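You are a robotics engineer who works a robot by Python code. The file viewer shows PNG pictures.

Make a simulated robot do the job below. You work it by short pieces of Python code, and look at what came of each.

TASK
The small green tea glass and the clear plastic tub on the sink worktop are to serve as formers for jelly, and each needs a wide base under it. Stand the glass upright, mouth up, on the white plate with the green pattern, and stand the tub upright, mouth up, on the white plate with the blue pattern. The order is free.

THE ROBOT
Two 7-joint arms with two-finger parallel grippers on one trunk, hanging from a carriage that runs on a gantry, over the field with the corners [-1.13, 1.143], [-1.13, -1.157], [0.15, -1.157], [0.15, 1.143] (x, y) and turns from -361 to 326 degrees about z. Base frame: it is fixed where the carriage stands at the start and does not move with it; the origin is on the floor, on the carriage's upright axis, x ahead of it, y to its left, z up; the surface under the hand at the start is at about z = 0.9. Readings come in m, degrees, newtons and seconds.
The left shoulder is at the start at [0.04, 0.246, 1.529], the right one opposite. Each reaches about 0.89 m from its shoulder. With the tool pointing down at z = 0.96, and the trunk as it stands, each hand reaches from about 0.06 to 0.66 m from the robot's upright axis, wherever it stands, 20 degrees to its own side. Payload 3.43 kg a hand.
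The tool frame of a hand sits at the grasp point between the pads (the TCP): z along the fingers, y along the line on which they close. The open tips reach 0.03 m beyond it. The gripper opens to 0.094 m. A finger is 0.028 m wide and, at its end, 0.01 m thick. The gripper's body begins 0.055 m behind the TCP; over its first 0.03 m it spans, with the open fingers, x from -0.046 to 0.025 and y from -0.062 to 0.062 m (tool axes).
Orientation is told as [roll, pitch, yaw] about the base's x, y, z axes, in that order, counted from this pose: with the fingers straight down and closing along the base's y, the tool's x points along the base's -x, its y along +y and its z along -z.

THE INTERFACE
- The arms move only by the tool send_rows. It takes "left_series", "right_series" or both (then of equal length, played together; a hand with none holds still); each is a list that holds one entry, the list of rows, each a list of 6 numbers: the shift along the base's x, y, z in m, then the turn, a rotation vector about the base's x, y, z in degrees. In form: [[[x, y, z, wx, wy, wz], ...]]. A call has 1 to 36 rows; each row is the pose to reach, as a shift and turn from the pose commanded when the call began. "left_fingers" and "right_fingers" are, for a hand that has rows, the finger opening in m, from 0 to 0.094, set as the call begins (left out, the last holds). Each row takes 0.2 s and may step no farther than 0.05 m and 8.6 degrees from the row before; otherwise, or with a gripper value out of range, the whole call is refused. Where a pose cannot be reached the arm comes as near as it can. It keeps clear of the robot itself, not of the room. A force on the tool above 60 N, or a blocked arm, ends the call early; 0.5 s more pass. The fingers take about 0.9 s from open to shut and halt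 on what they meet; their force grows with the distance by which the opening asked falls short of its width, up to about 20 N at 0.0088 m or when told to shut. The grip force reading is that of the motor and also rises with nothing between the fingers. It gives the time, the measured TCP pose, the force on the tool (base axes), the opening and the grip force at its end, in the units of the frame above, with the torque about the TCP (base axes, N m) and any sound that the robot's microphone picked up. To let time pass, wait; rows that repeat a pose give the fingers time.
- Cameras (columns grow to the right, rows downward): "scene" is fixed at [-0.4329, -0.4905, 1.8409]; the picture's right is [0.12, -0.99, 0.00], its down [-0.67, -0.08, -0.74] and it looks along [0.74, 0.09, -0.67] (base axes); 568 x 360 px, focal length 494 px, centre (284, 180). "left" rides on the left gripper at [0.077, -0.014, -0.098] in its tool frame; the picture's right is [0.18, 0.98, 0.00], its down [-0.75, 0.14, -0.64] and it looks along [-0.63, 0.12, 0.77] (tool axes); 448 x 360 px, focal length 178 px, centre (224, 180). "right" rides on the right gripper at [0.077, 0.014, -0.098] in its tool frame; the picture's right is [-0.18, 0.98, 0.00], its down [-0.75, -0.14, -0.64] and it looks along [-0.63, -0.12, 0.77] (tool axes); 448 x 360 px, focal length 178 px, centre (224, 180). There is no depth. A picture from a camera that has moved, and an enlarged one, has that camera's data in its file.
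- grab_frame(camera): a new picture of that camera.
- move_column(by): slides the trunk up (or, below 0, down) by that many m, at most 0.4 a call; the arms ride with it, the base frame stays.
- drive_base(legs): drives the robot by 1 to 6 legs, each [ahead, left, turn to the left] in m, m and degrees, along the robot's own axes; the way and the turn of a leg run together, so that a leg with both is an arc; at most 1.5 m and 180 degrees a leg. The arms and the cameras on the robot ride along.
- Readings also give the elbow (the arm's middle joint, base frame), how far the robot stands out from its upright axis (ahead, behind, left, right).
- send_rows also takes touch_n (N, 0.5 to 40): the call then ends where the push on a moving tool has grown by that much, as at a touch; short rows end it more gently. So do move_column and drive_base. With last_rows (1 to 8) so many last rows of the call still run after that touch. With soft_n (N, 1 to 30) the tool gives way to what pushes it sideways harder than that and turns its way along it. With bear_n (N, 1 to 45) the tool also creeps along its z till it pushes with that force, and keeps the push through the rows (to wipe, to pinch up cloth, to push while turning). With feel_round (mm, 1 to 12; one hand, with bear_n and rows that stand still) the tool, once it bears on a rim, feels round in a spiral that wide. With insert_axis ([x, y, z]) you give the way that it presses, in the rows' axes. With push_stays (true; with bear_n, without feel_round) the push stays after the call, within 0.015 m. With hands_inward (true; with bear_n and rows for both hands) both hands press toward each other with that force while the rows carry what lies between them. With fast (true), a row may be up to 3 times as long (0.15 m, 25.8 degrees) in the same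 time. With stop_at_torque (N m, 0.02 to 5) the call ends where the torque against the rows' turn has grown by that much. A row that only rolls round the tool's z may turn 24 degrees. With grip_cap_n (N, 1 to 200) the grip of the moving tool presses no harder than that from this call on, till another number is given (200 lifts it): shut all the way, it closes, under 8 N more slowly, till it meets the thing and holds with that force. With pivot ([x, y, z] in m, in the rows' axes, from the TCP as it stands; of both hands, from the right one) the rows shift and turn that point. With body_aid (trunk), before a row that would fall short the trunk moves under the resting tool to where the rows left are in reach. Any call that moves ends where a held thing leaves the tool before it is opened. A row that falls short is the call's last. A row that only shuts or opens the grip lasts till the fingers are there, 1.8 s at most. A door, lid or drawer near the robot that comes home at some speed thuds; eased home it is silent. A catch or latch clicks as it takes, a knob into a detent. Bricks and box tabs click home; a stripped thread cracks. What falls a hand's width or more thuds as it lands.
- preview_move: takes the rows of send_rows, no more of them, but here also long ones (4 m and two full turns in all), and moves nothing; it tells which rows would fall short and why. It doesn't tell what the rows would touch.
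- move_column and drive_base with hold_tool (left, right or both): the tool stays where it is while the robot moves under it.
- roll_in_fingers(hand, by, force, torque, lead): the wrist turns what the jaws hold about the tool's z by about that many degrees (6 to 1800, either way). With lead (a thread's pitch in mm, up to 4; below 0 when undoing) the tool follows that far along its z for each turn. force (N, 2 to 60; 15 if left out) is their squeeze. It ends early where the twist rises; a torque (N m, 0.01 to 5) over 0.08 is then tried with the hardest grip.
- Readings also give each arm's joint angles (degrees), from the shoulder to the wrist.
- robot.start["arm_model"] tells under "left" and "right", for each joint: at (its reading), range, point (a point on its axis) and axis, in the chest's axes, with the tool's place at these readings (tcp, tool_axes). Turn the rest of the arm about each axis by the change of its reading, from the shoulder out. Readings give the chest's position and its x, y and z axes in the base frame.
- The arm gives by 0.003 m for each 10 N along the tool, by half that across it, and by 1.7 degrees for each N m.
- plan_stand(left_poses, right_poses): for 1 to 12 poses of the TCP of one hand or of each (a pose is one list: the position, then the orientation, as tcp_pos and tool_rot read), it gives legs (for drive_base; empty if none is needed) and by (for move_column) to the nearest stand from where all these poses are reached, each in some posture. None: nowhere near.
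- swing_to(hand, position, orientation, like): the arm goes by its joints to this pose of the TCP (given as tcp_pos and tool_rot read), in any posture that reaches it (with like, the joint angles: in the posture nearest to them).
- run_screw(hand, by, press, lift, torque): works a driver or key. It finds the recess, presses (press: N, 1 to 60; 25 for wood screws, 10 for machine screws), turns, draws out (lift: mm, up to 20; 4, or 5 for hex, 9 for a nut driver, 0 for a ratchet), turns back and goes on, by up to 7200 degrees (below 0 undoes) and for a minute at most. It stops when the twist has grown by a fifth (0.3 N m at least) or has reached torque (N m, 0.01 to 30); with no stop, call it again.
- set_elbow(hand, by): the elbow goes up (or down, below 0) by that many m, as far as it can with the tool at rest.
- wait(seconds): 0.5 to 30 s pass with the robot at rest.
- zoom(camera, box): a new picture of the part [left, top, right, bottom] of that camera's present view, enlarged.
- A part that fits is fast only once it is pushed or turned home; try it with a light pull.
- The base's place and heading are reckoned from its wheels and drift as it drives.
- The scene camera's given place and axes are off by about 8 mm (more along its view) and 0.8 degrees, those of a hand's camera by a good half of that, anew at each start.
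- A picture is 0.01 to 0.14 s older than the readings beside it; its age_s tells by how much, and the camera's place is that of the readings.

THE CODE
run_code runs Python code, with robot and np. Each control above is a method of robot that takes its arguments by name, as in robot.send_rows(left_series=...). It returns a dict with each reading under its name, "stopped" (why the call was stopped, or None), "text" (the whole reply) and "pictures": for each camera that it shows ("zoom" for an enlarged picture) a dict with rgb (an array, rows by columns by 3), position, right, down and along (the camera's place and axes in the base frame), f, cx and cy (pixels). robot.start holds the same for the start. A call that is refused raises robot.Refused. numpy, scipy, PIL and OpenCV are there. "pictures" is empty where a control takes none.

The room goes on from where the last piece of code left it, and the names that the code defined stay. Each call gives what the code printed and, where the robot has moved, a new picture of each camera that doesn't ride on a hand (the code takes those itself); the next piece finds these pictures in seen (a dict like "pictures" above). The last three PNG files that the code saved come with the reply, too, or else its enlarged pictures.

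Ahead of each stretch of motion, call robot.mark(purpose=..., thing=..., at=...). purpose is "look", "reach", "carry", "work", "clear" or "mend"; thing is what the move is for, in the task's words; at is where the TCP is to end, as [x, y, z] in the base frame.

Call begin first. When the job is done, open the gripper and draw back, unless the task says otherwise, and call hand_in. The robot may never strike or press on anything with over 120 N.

Request:
begin()

```text
The code runs in /workdir/runs/start0.
clock: 0.0
left_tcp_pos: [0.6439, 0.4002, 1.1429]
left_tool_rot: [0.0, 0.0, 0.0]
left_contact_force: [1.0, -0.6, -0.4]
left_ft_torque: [0.0, -0.02, -0.02]
left_gripper_width: 0.0939
left_grip_force: 0.1
left_joint angles: [44.1, 10.1, 10.5, 53.3, -1.2, -98.4, -13.4]
left_elbow: [0.2948, 0.3133, 1.3108]
right_tcp_pos: [0.3458, -0.4069, 1.1895]
right_tool_rot: [0.0, 0.0, 0.0]
right_contact_force: [-0.2, 0.0, -0.2]
right_ft_torque: [0.01, 0.04, 0.0]
right_gripper_width: 0.0939
right_grip_force: 0.0
right_joint angles: [-39.0, 122.3, 6.1, 123.9, -46.1, 2.0, 137.9]
right_elbow: [0.1781, -0.5322, 1.6523]
trunk travel left (down, up): [-0.682, 0.099]
robot x, y, heading: [0.0001, 0.0006, -0.1]
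stands out: [0.691, 0.094, 0.462, 0.615]
chest position: [0.0004, 0.0002, 1.53]
chest axes: [[1.0, 0.0, 0.0], [0.0, 1.0, 0.0], [0.0, 0.0, 1.0]]
at 0 s; pictures: scene
```

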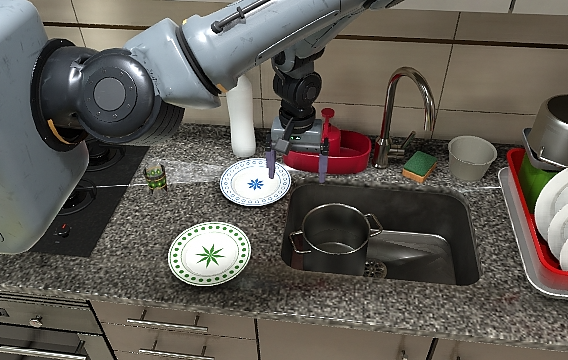

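```python
from PIL import Image
import json
print({k:(v if k not in('pictures','text') else None) for k,v in robot.start.items()})
def save(p,name,scale=1):
    im=Image.fromarray(np.asarray(p['rgb']).astype(np.uint8))
    if scale!=1: im=im.resize((int(im.width*scale),int(im.height*scale)),Image.LANCZOS)
    im.save(name)
def meta(p): return {k:v for k,v in p.items() if k!='rgb'}
s=robot.grab_frame(camera='scene')['pictures']['scene']; save(s,'scene.png',2.5); print(meta(s))
l=robot.grab_frame(camera='left')['pictures']['left']; save(l,'left.png',2); print(meta(l))
r=robot.grab_frame(camera='right')['pictures']['right']; save(r,'right.png',2); print(meta(r))
```

```text
{'stopped': None, 'text': None, 'clock': 0.0, 'left_tcp_pos': [0.6439, 0.4002, 1.1429], 'left_tool_rot': [0.0, 0.0, 0.0], 'left_contact_force': [1.0, -0.6, -0.4], 'left_ft_torque': [0.0, -0.02, -0.02], 'left_gripper_width': 0.0939, 'left_grip_force': 0.1, 'left_joint angles': [44.1, 10.1, 10.5, 53.3, -1.2, -98.4, -13.4], 'left_elbow': [0.2948, 0.3133, 1.3108], 'right_tcp_pos': [0.3458, -0.4069, 1.1895], 'right_tool_rot': [0.0, 0.0, 0.0], 'right_contact_force': [-0.2, 0.0, -0.2], 'right_ft_torque': [0.01, 0.04, 0.0], 'right_gripper_width': 0.0939, 'right_grip_force': 0.0, 'right_joint angles': [-39.0, 122.3, 6.1, 123.9, -46.1, 2.0, 137.9], 'right_elbow': [0.1781, -0.5322, 1.6523], 'trunk travel left (down, up)': [-0.682, 0.099], 'robot x, y, heading': [0.0001, 0.0006, -0.1], 'stands out': [0.691, 0.094, 0.462, 0.615], 'chest position': [0.0004, 0.0002, 1.53], 'chest axes': [[1.0, 0.0, 0.0], [0.0, 1.0, 0.0], [0.0, 0.0, 1.0]], 'pictures': None, 'arm_model': {'left': {'at': [44.12, 10.1, 10.49, 53.35, -1.16, -98.37, -13.38], 'range': [[-66.0, 170.0], [-23.0, 147.0], [-147.0, 147.0], [2.0, 144.0], [-84.0, 84.0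], [-115.0, 115.0], [-172.0, 172.0]], 'point': [[0.04, 0.1732, 0.0], [0.04, 0.2462, 0.0], [0.1097, 0.264, -0.0718], [0.2936, 0.3112, -0.2173], [0.5691, 0.3826, -0.207], [0.6443, 0.4005, -0.1956], [0.6443, 0.4005, -0.2506]], 'axis': [[0.0, -1.0, 0.0], [0.7178, 0.0, 0.6962], [-0.6854, -0.1754, 0.7067], [0.2508, -0.968, 0.0029], [-0.1418, -0.0337, 0.9893], [0.2314, -0.9729, 0.0], [-0.0001, 0.0, 1.0]], 'slides': [False, False, False, False, False, False, False], 'tcp': [0.6443, 0.4005, -0.3856], 'tool_axes': [[-1.0, 0.0, -0.0001], [0.0, 1.0, 0.0], [0.0001, 0.0, -1.0]]}, 'right': {'at': [-38.95, 122.25, 6.06, 123.93, -46.11, 1.97, 137.87], 'range': [[-66.0, 170.0], [-23.0, 147.0], [-147.0, 147.0], [2.0, 144.0], [-84.0, 84.0], [-115.0, 115.0], [-172.0, 172.0]], 'point': [[0.04, -0.1732, 0.0], [0.04, -0.2462, 0.0], [0.0741, -0.3321, 0.0422], [0.1796, -0.5309, 0.1233], [0.3446, -0.4051, -0.0717], [0.3466, -0.4068, -0.1499], [0.3466, -0.4068, -0.2049]], 'axis': [[0.0, -1.0, 0.0], [-0.7777, 0.0, 0.6286], [0.3355, -0.8457, 0.415], [0.4466, 0.5307, 0.7204], [0.7414, -0.6702, 0.0342], [0.6706, 0.7418, 0.0003], [0.0001, 0.0003, -1.0]], 'slides': [False, False, False, False, False, False, False], 'tcp': [0.3466, -0.4068, -0.3399], 'tool_axes': [[-1.0, -0.0003, -0.0001], [-0.0003, 1.0, 0.0003], [0.0001, 0.0003, -1.0]]}}}
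{'position': array([-0.4329, -0.4905,  1.8409]), 'right': array([ 0.1197, -0.9928,  0.    ]), 'down': array([-0.6653, -0.0802, -0.7422]), 'along': array([ 0.7369,  0.0888, -0.6701]), 'f': 494.5, 'cx': 284.0, 'cy': 180.0, 'age_s': 0.073}
{'position': array([0.5668, 0.3874, 1.2409]), 'right': array([-1.843e-01,  9.829e-01,  5.000e-04]), 'down': array([0.7529, 0.1408, 0.6429]), 'along': array([ 0.6318,  0.1189, -0.7659]), 'f': 177.6, 'cx': 224.0, 'cy': 180.0, 'age_s': 0.038}
{'position': array([ 0.2692, -0.3928,  1.2856]), 'right': array([ 1.821e-01,  9.833e-01, -3.000e-04]), 'down': array([ 0.7542, -0.1395,  0.6416]), 'along': array([ 0.6308, -0.1171, -0.767 ]), 'f': 177.6, 'cx': 224.0, 'cy': 180.0, 'age_s': 0.021}
at 0 s; pictures: scene.png, left.png, right.png
```

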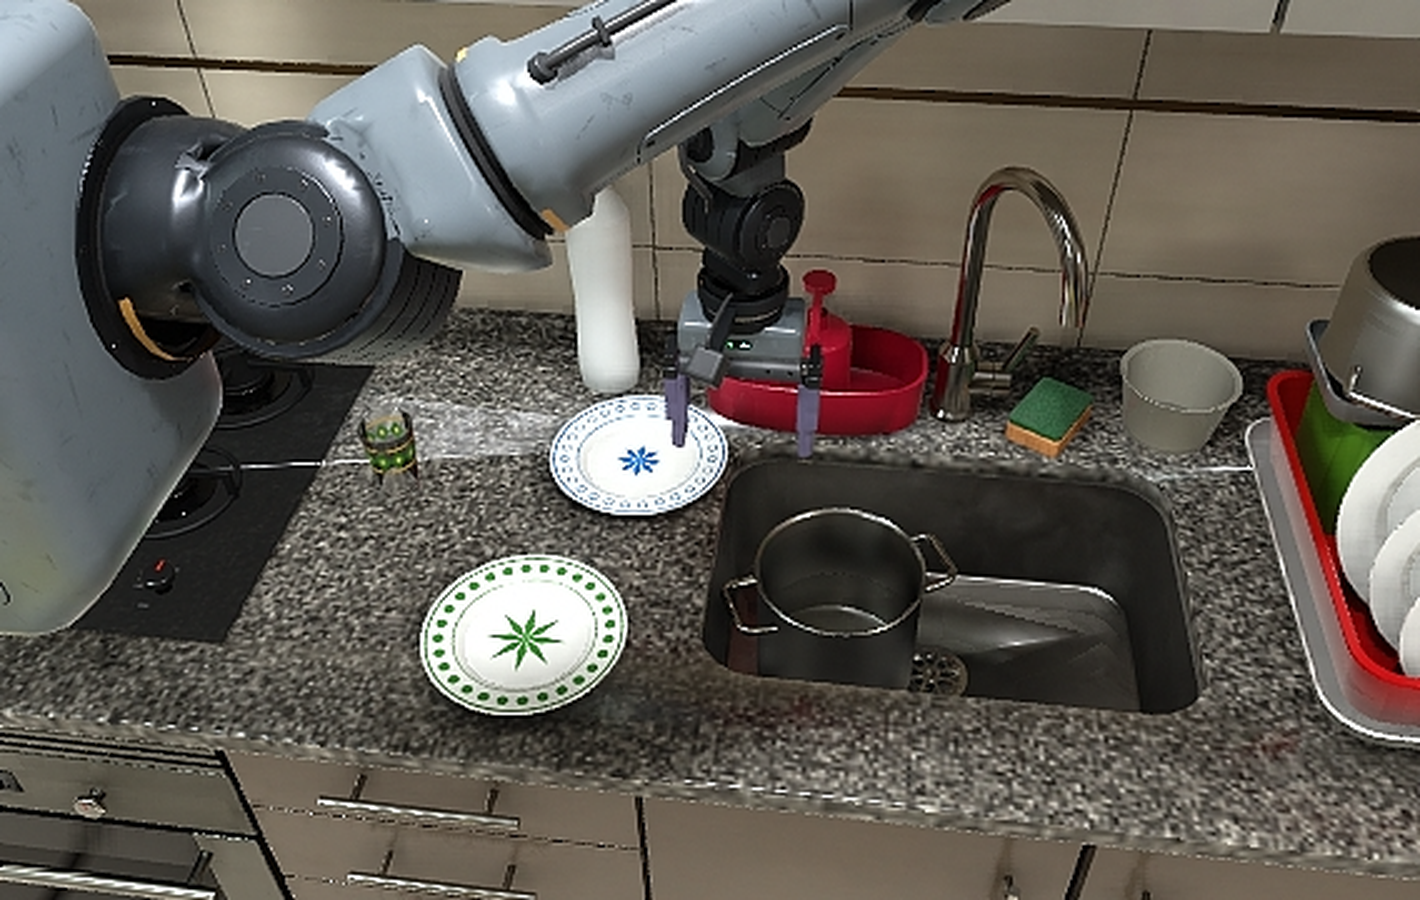

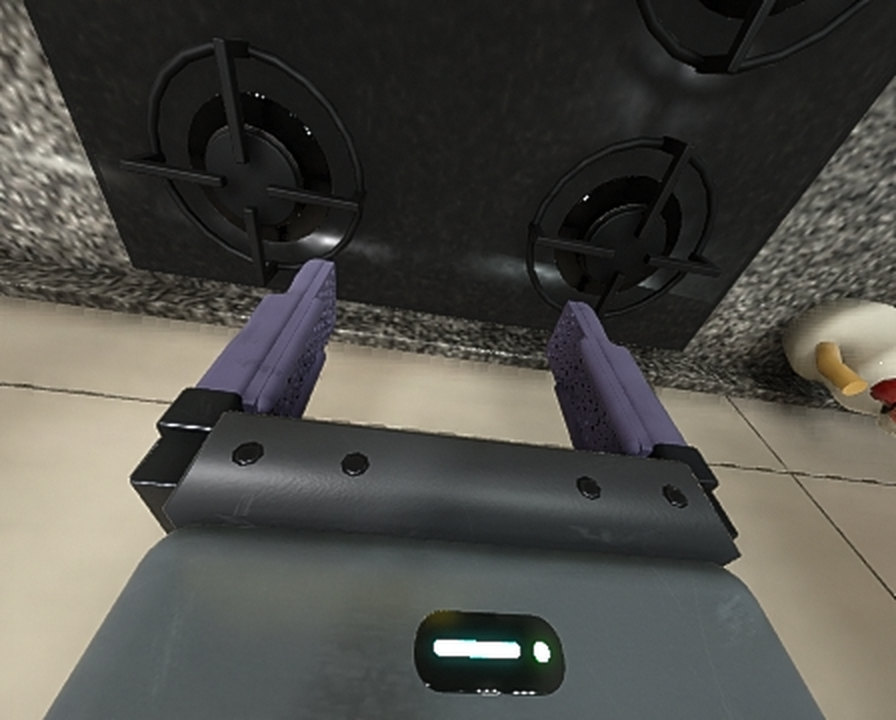

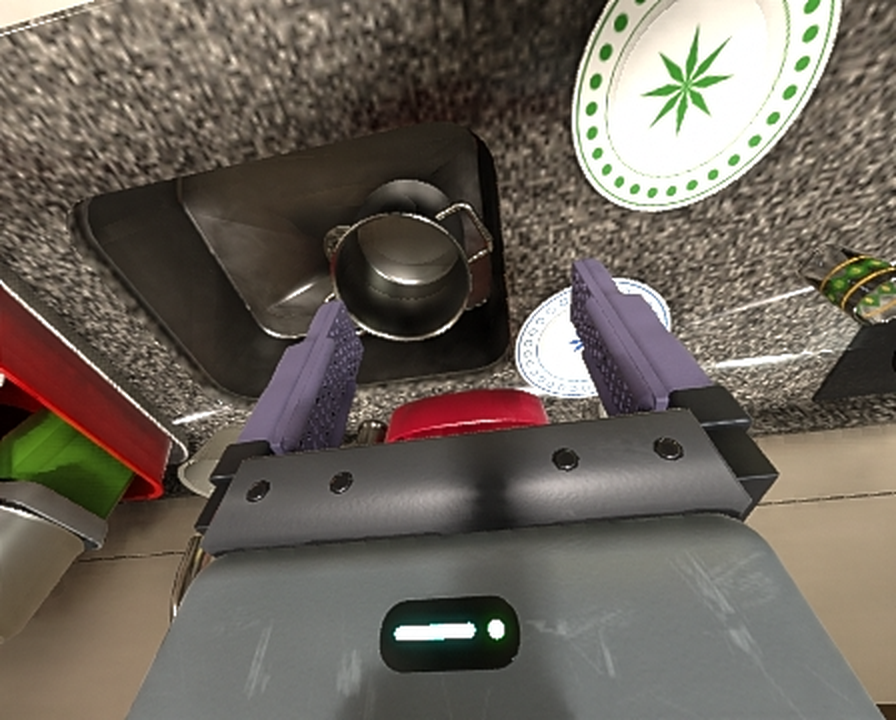

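```python
def zoom(cam,box,name=None,scale=1):
    z=robot.zoom(camera=cam,box=box)['pictures']['zoom']
    if name: save(z,name,scale)
    print(name,z['rgb'].shape,meta(z))
    return z
zg=zoom('scene',[125,150,190,205],'zg.png',2)
zt=zoom('scene',[430,120,520,195],'zt.png',2)
zp=zoom('scene',[150,145,310,295],'zp.png',2)
```

```text
zg.png (360, 568, 3) {'position': array([-0.4329, -0.4905,  1.8409]), 'right': array([ 0.1197, -0.9928,  0.    ]), 'down': array([-0.6653, -0.0802, -0.7422]), 'along': array([ 0.7369,  0.0888, -0.6701]), 'f': 3237.0, 'cx': 1112.0, 'cy': 196.4, 'age_s': 0.073}
zt.png (360, 568, 3) {'position': array([-0.4329, -0.4905,  1.8409]), 'right': array([ 0.1197, -0.9928,  0.    ]), 'down': array([-0.6653, -0.0802, -0.7422]), 'along': array([ 0.7369,  0.0888, -0.6701]), 'f': 2373.8, 'cx': -632.8, 'cy': 288.0, 'age_s': 0.073}
zp.png (360, 568, 3) {'position': array([-0.4329, -0.4905,  1.8409]), 'right': array([ 0.1197, -0.9928,  0.    ]), 'down': array([-0.6653, -0.0802, -0.7422]), 'along': array([ 0.7369,  0.0888, -0.6701]), 'f': 1186.9, 'cx': 413.6, 'cy': 84.0, 'age_s': 0.073}
at 0 s; pictures: zg.png, zt.png, zp.png
```

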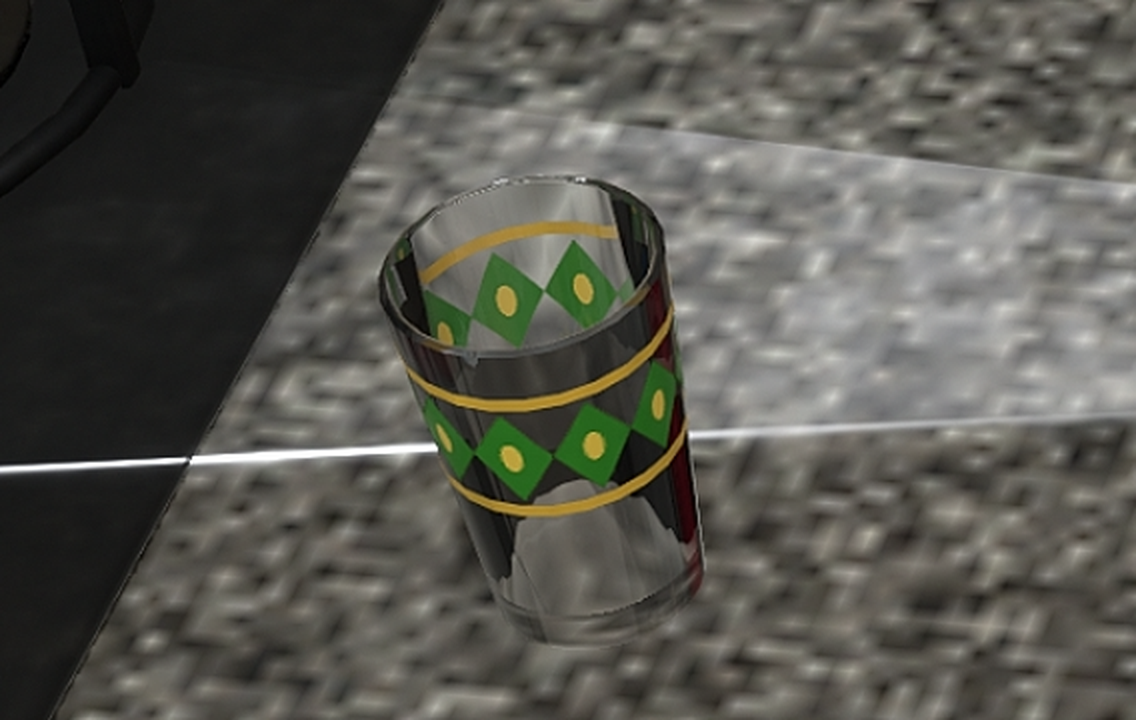

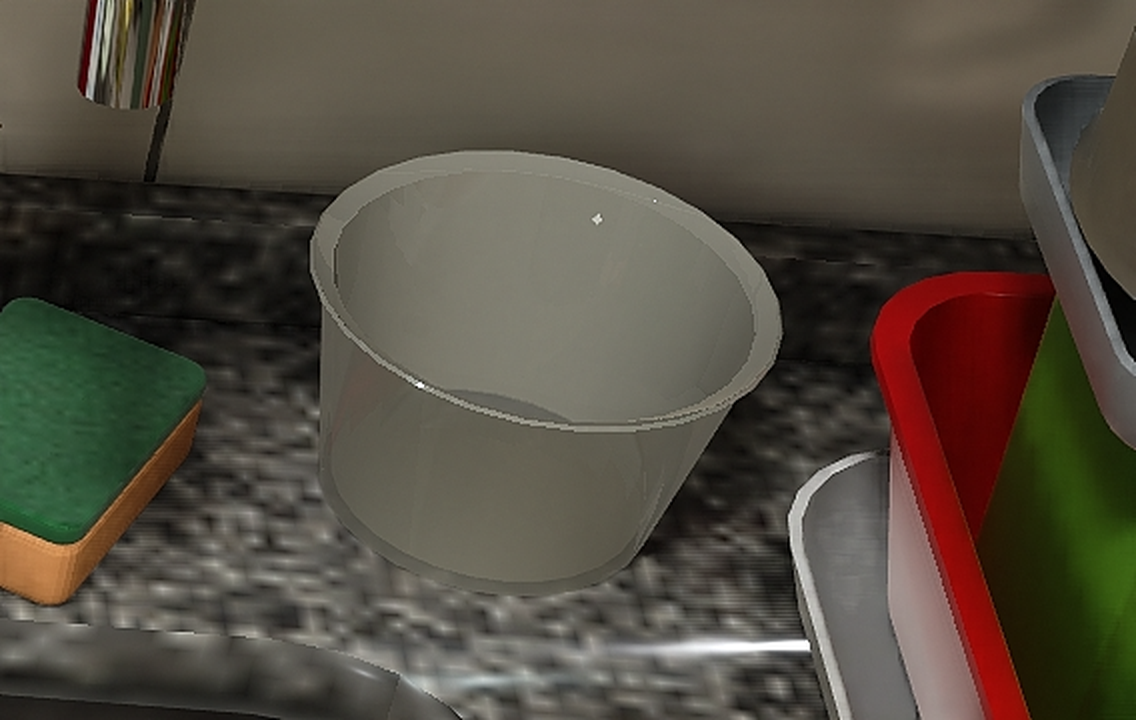

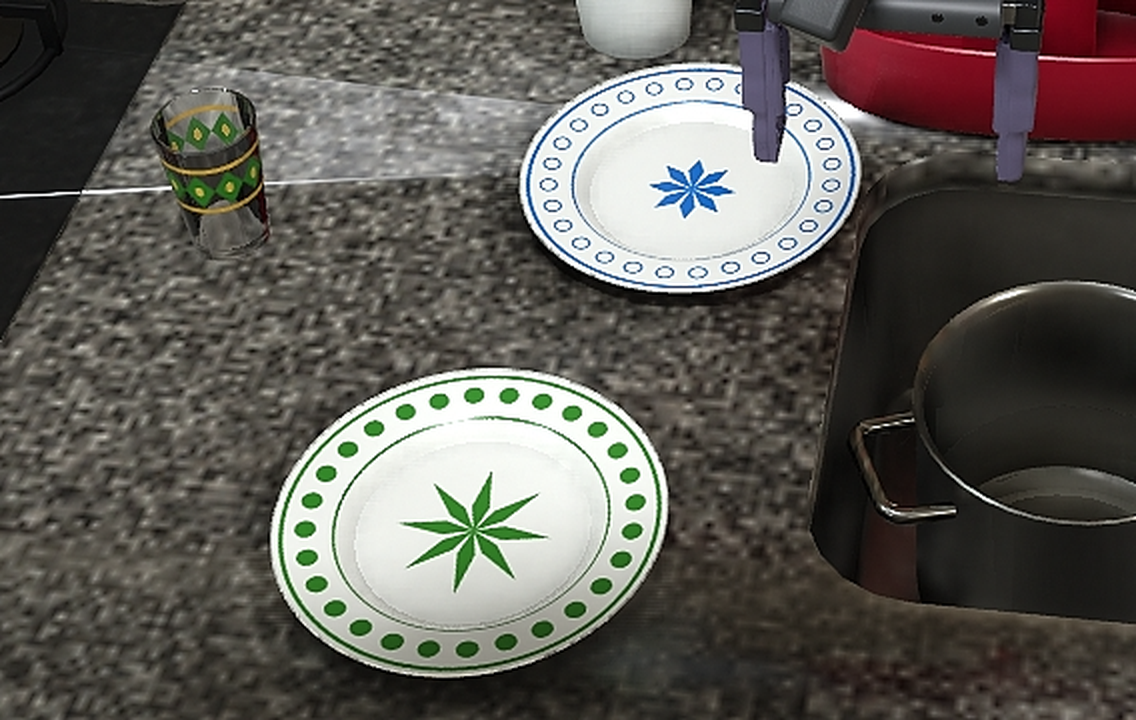

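```python
rg=zoom('right',[280,0,430,115],'rg.png',2)
rb=zoom('right',[250,130,345,205],'rb.png',2)
rgl=zoom('right',[385,110,448,170],'rgl.png',2)
def ray(p,u,v,sc=1):
    u=u/sc; v=v/sc
    d=np.array(p['along'])+np.array(p['right'])*(u-p['cx'])/p['f']+np.array(p['down'])*(v-p['cy'])/p['f']
    return np.array(p['position']),d/np.linalg.norm(d)
def onz(p,u,v,z,sc=1):
    o,d=ray(p,u,v,sc); return o+d*(z-o[2])/d[2]
def proj(p,X,sc=1):
    d=np.atleast_2d(X)-np.array(p['position'])
    zz=d@np.array(p['along'])
    return np.stack([p['cx']+p['f']*(d@np.array(p['right']))/zz,p['cy']+p['f']*(d@np.array(p['down']))/zz],1)*sc
def tri(rays):
    A=np.zeros((3,3));b=np.zeros(3)
    for o,d in rays:
        M=np.eye(3)-np.outer(d,d);A+=M;b+=M@o
    X=np.linalg.solve(A,b)
    return X,[np.linalg.norm(np.cross(X-o,d)) for o,d in rays]
np.set_printoptions(precision=4,suppress=True)
print(onz(zp,474,531,0.905,2),onz(zp,692,189,0.905,2),onz(zg,600,585,0.9,2),onz(zt,482,492,0.9,2))
```

```text
rg.png (360, 448, 3) {'position': array([ 0.2692, -0.3928,  1.2856]), 'right': array([ 1.821e-01,  9.833e-01, -3.000e-04]), 'down': array([ 0.7542, -0.1395,  0.6416]), 'along': array([ 0.6308, -0.1171, -0.767 ]), 'f': 530.4, 'cx': -167.3, 'cy': 537.6, 'age_s': 0.021}
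rb.png (360, 448, 3) {'position': array([ 0.2692, -0.3928,  1.2856]), 'right': array([ 1.821e-01,  9.833e-01, -3.000e-04]), 'down': array([ 0.7542, -0.1395,  0.6416]), 'along': array([ 0.6308, -0.1171, -0.767 ]), 'f': 837.5, 'cx': -122.6, 'cy': 238.9, 'age_s': 0.021}
rgl.png (360, 448, 3) {'position': array([ 0.2692, -0.3928,  1.2856]), 'right': array([ 1.821e-01,  9.833e-01, -3.000e-04]), 'down': array([ 0.7542, -0.1395,  0.6416]), 'along': array([ 0.6308, -0.1171, -0.767 ]), 'f': 1065.6, 'cx': -896.0, 'cy': 420.0, 'age_s': 0.021}
[ 0.3044 -0.2227  0.905 ] [ 0.5687 -0.2905  0.905 ] [ 0.5012 -0.0345  0.9   ] [ 0.7024 -0.8847  0.9   ]
at 0 s; pictures: rg.png, rb.png, rgl.png
```

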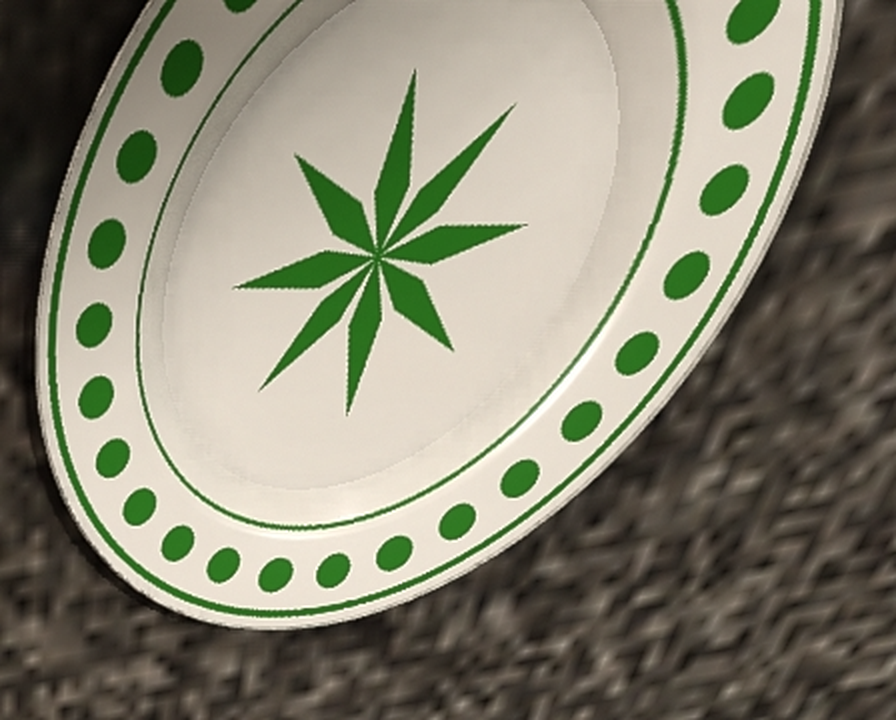

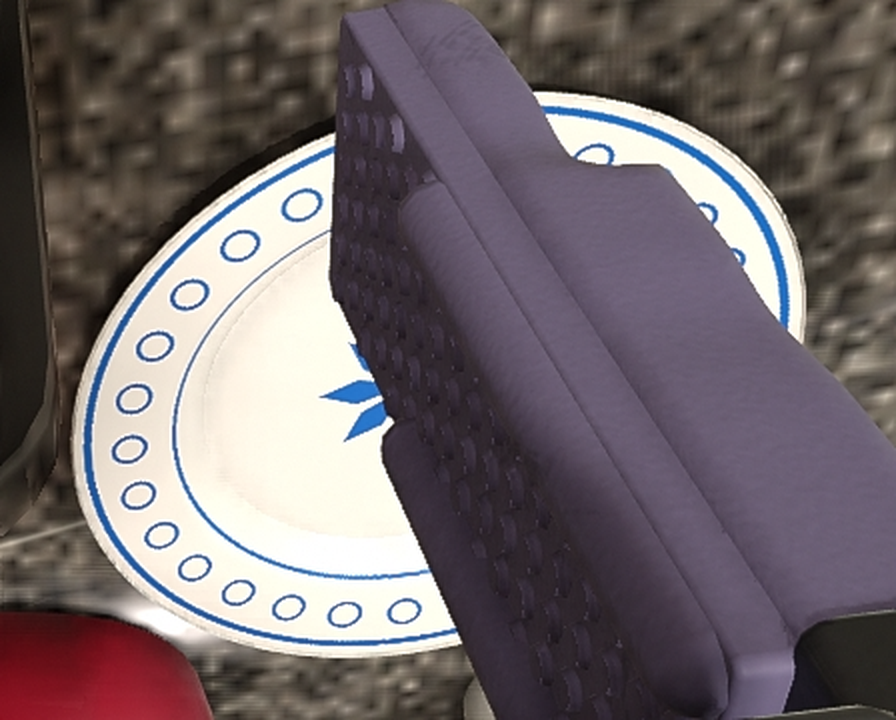

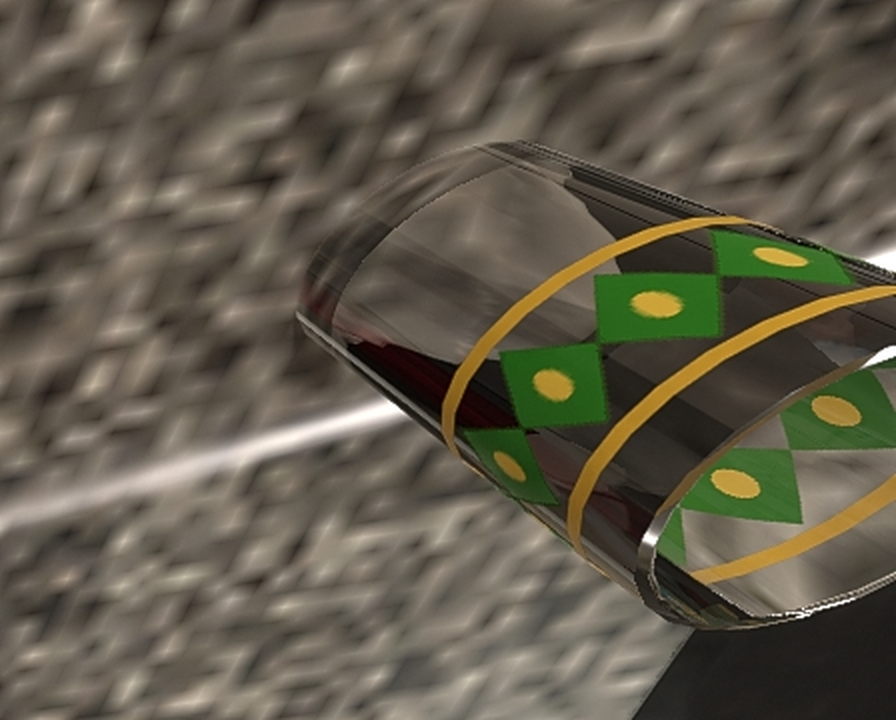

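```python
print('green',tri([ray(zp,474,531,2),ray(rg,378,257,2)]))
print('green right only',onz(rg,378,257,0.905,2))
from scipy.optimize import least_squares
def fitcirc(p,pts,z,sc=2):
    P=np.array([onz(p,u,v,z,sc) for u,v in pts])[:,:2]
    A=np.c_[2*P,np.ones(len(P))];b=(P**2).sum(1)
    c=np.linalg.lstsq(A,b,rcond=None)[0]
    R=np.sqrt(c[2]+c[0]**2+c[1]**2)
    return c[:2],R,np.std(np.linalg.norm(P-c[:2],axis=1))
g_rim_s=[(379,285),(400,238),(450,197),(530,176),(600,181),(650,210),(665,250),(640,302),(580,340),(500,357),(430,345),(392,318)]
g_rim_r=[(637,565),(650,520),(720,443),(800,390),(890,346),(660,615),(720,630),(800,615),(890,578)]
g_bot_s=[(500,610),(530,638),(580,649),(640,640),(690,605),(704,570)]
g_bot_r=[(297,315),(315,255),(370,195),(440,155),(500,141)]
for z in [0.97,0.98,0.99,1.0]:
    print(z,fitcirc(zg,g_rim_s,z),fitcirc(rgl,g_rim_r,z))
for z in [0.89,0.9,0.91]:
    print(z,fitcirc(zg,g_bot_s,z),fitcirc(rgl,g_bot_r,z))
t_rim=[(311,255),(330,205),(400,162),(490,150),(600,170),(700,218),(765,280),(781,330),(760,380),(700,418),(620,432),(520,422),(420,390),(345,330)]
t_bot=[(322,480),(345,525),(400,567),(470,590),(530,596),(590,587),(630,565)]
for z in [0.96,0.97,0.98,0.99]: print('tub',z,fitcirc(zt,t_rim,z))
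print(fitcirc(zt,t_bot,0.9))
gp_s=[(271,540),(300,460),(380,392),(500,367),(600,390),(668,490),(640,580),(560,650),(440,678),(330,645)]
gp_r=[(36,350),(60,180),(145,0),(60,500),(150,600),(290,630),(450,585),(620,470),(760,290),(843,30)]
bp_s=[(519,185),(560,108),(690,63),(830,105),(861,175),(820,250),(680,293),(570,263)]
bp_r=[(72,440),(110,300),(220,187),(330,133),(560,91),(700,130),(790,230),(805,310),(120,570),(220,635),(340,657),(450,645)]
for z in [0.91,0.92,0.93]:
    print('gp',z,fitcirc(zp,gp_s,z),fitcirc(rg,gp_r,z))
    print('bp',z,fitcirc(zp,bp_s,z),fitcirc(rb,bp_r,z))
zf=zoom('scene',[255,110,345,195],'zf.png',2)
zw=zoom('scene',[340,0,568,200],'zw.png',2)
zr=zoom('right',[0,130,170,330],'zr.png',2)
T=np.array([0.3458,-0.4069,1.1895])
print(proj(zf,[T+[0,0.047,-0.03],T+[0,-0.047,-0.03],T+[0,0.057,-0.03],T+[0,-0.057,-0.03]],2))
```

```text
green (array([ 0.3167, -0.2085,  0.9006]), [np.float64(0.013317490314475098), np.float64(0.013317490314475194)])
green right only [ 0.3209 -0.1965  0.905 ]
0.97 (array([ 0.5221, -0.0237]), np.float64(0.028601923683178047), np.float64(0.00018336669071462674)) (array([0.5333, 0.013 ]), np.float64(0.02895352325829182), np.float64(0.00026895976984031084))
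0.98 (array([ 0.5111, -0.0291]), np.float64(0.028273505682447412), np.float64(0.00018126120569090978)) (array([0.5249, 0.0001]), np.float64(0.028036111241233626), np.float64(0.0002604375971584593))
0.99 (array([ 0.5002, -0.0345]), np.float64(0.027945087681720777), np.float64(0.0001791557206671727)) (array([ 0.5165, -0.0128]), np.float64(0.027118699224179685), np.float64(0.000251915424476551))
1.0 (array([ 0.4892, -0.0398]), np.float64(0.027616669681001006), np.float64(0.00017705023564350468)) (array([ 0.5082, -0.0256]), np.float64(0.026201287207121702), np.float64(0.0002433932517946646))
0.89 (array([ 0.513 , -0.0293]), np.float64(0.0216647573049839), np.float64(0.0002178295650865319)) (array([0.5255, 0.0035]), np.float64(0.022102397519556883), np.float64(9.775070565223619e-05))
0.9 (array([ 0.5031, -0.0342]), np.float64(0.021436923071038894), np.float64(0.00021553879250180098)) (array([ 0.519 , -0.0065]), np.float64(0.02154369181887454), np.float64(9.52797575820879e-05))
0.91 (array([ 0.4932, -0.039 ]), np.float64(0.021209088837118643), np.float64(0.00021324801991689612)) (array([ 0.5125, -0.0165]), np.float64(0.02098498611817716), np.float64(9.280880951202859e-05))
tub 0.96 (array([ 0.7271, -0.8913]), np.float64(0.06686382381474919), np.float64(0.0005497312229499034))
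tub 0.97 (array([ 0.7139, -0.8868]), np.float64(0.06610478392583559), np.float64(0.0005434906596288854))
tub 0.98 (array([ 0.7007, -0.8822]), np.float64(0.06534574403692886), np.float64(0.0005372500963078149))
tub 0.99 (array([ 0.6876, -0.8777]), np.float64(0.06458670414801033), np.float64(0.0005310095329867851))
(array([ 0.7034, -0.885 ]), np.float64(0.047925554314227965), np.float64(0.0003940455187314613))
gp 0.91 (array([ 0.3125, -0.2199]), np.float64(0.09977627985212212), np.float64(0.0012005165049188827)) (array([ 0.3218, -0.1907]), np.float64(0.10232502698920419), np.float64(0.0011498891794970224))
bp 0.91 (array([ 0.5781, -0.2887]), np.float64(0.0999239651565277), np.float64(0.00045811225616163384)) (array([ 0.588 , -0.2595]), np.float64(0.09956001736979013), np.float64(0.0007280132673160611))
gp 0.92 (array([ 0.3045, -0.2228]), np.float64(0.09870445387884784), np.float64(0.0011876202055857775)) (array([ 0.3204, -0.196 ]), np.float64(0.0996007184964136), np.float64(0.0011192744516083945))
bp 0.92 (array([ 0.5672, -0.2909]), np.float64(0.09885055270452953), np.float64(0.00045319108035153833)) (array([ 0.5795, -0.2631]), np.float64(0.09690932468156319), np.float64(0.000708630592467407))
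gp 0.93 (array([ 0.2965, -0.2257]), np.float64(0.09763262790557377), np.float64(0.001174723906252666)) (array([ 0.319 , -0.2014]), np.float64(0.09687641000362393), np.float64(0.0010886597237197582))
bp 0.93 (array([ 0.5564, -0.293 ]), np.float64(0.09777714025252936), np.float64(0.00044826990454143855)) (array([ 0.5711, -0.2666]), np.float64(0.09425863199333925), np.float64(0.0006892479176187419))
zf.png (360, 568, 3) {'position': array([-0.4329, -0.4905,  1.8409]), 'right': array([ 0.1197, -0.9928,  0.    ]), 'down': array([-0.6653, -0.0802, -0.7422]), 'along': array([ 0.7369,  0.0888, -0.6701]), 'f': 2094.5, 'cx': 216.2, 'cy': 296.5, 'age_s': 0.073}
zw.png (360, 568, 3) {'position': array([-0.4329, -0.4905,  1.8409]), 'right': array([ 0.1197, -0.9928,  0.    ]), 'down': array([-0.6653, -0.0802, -0.7422]), 'along': array([ 0.7369,  0.0888, -0.6701]), 'f': 890.2, 'cx': 56.8, 'cy': 324.0, 'age_s': 0.073}
zr.png (360, 448, 3) {'position': array([ 0.2692, -0.3928,  1.2856]), 'right': array([ 0.1821,  0.9833, -0.0003]), 'down': array([ 0.7542, -0.1395,  0.6416]), 'along': array([ 0.6308, -0.1171, -0.767 ]), 'f': 319.7, 'cx': 403.2, 'cy': 90.0, 'age_s': 0.021}
[[285.8721 501.3102]
 [662.8821 531.1208]
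 [246.1198 498.1669]
 [703.3482 534.3205]]
at 0 s; pictures: zf.png, zw.png, zr.png
```

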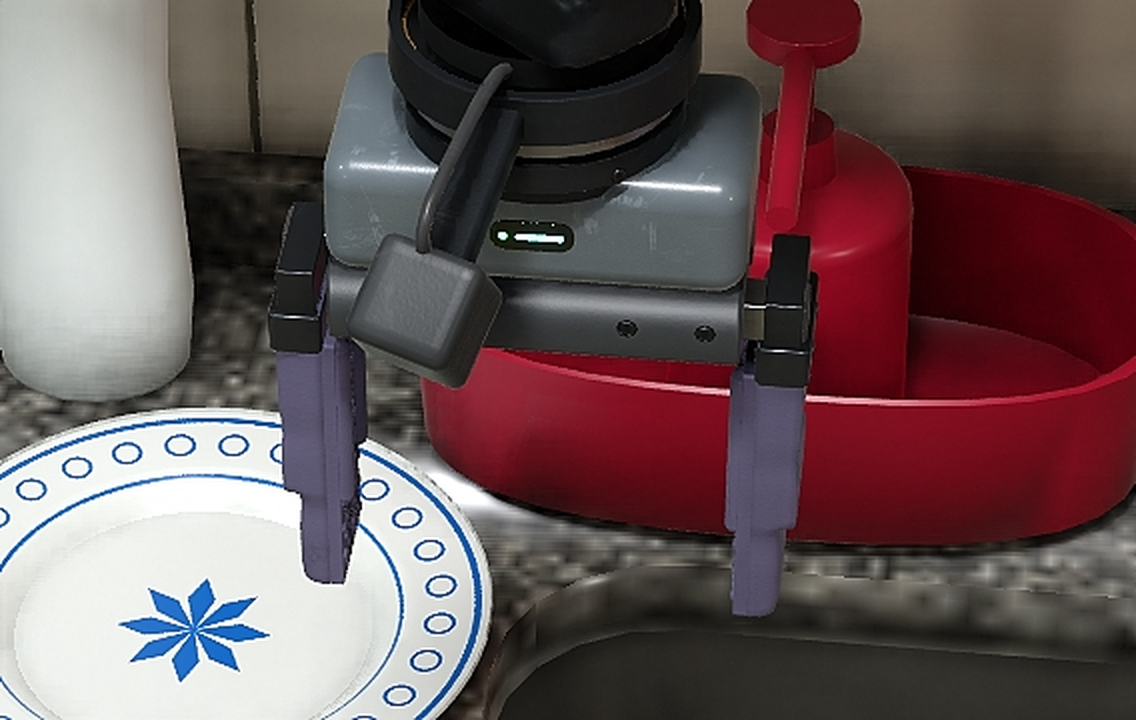

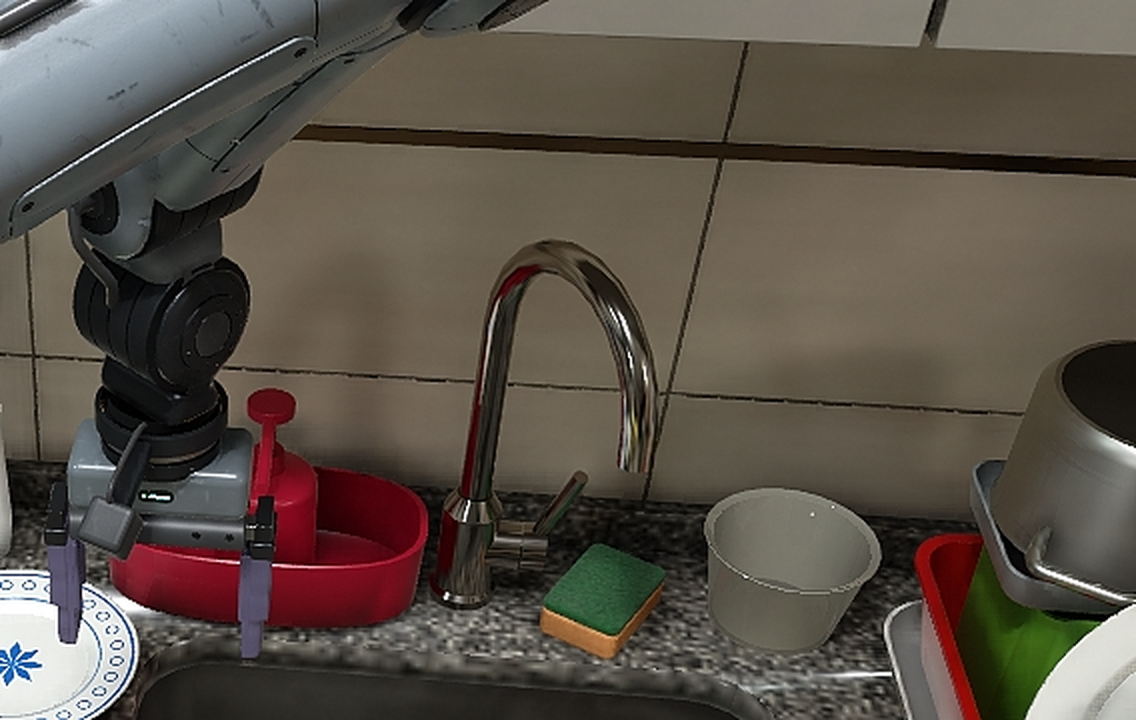

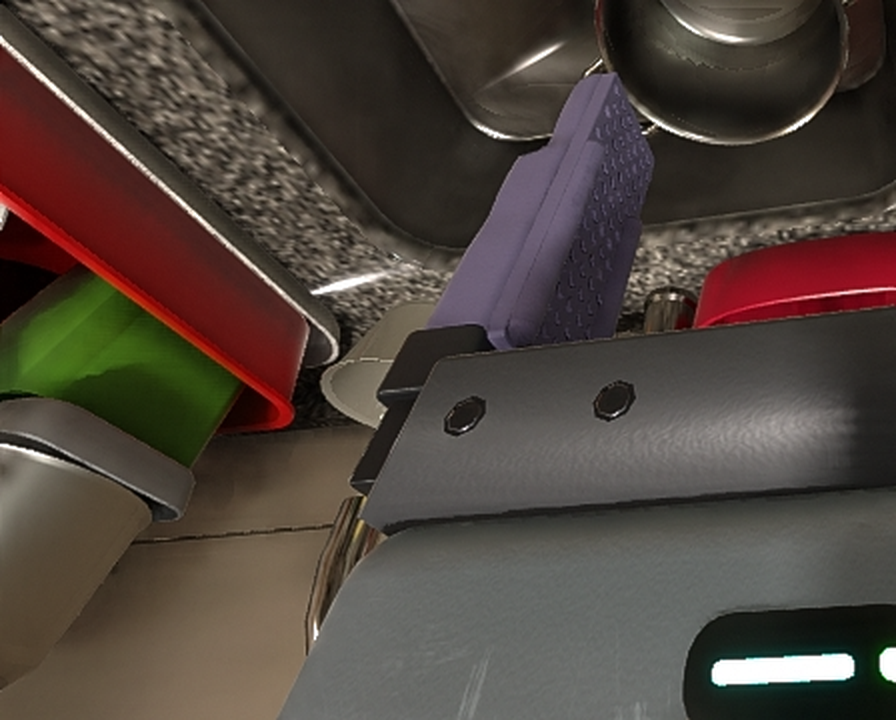

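```python
rf=zoom('right',[115,110,355,270],'rf.png',3)
lf=zoom('left',[105,110,345,270],'lf.png',3)
zc=zoom('scene',[0,230,568,360],'zc.png',2.5)
```

```text
rf.png (360, 448, 3) {'position': array([ 0.2692, -0.3928,  1.2856]), 'right': array([ 0.1821,  0.9833, -0.0003]), 'down': array([ 0.7542, -0.1395,  0.6416]), 'along': array([ 0.6308, -0.1171, -0.767 ]), 'f': 331.5, 'cx': 203.5, 'cy': 161.3, 'age_s': 0.021}
lf.png (360, 448, 3) {'position': array([0.5668, 0.3874, 1.2409]), 'right': array([-0.1843,  0.9829,  0.0005]), 'down': array([0.7529, 0.1408, 0.6429]), 'along': array([ 0.6318,  0.1189, -0.7659]), 'f': 331.5, 'cx': 222.1, 'cy': 161.3, 'age_s': 0.038}
zc.png (360, 568, 3) {'position': array([-0.4329, -0.4905,  1.8409]), 'right': array([ 0.1197, -0.9928,  0.    ]), 'down': array([-0.6653, -0.0802, -0.7422]), 'along': array([ 0.7369,  0.0888, -0.6701]), 'f': 494.5, 'cx': 284.0, 'cy': 180.0, 'age_s': 0.073}
at 0 s; pictures: rf.png, lf.png, zc.png
```

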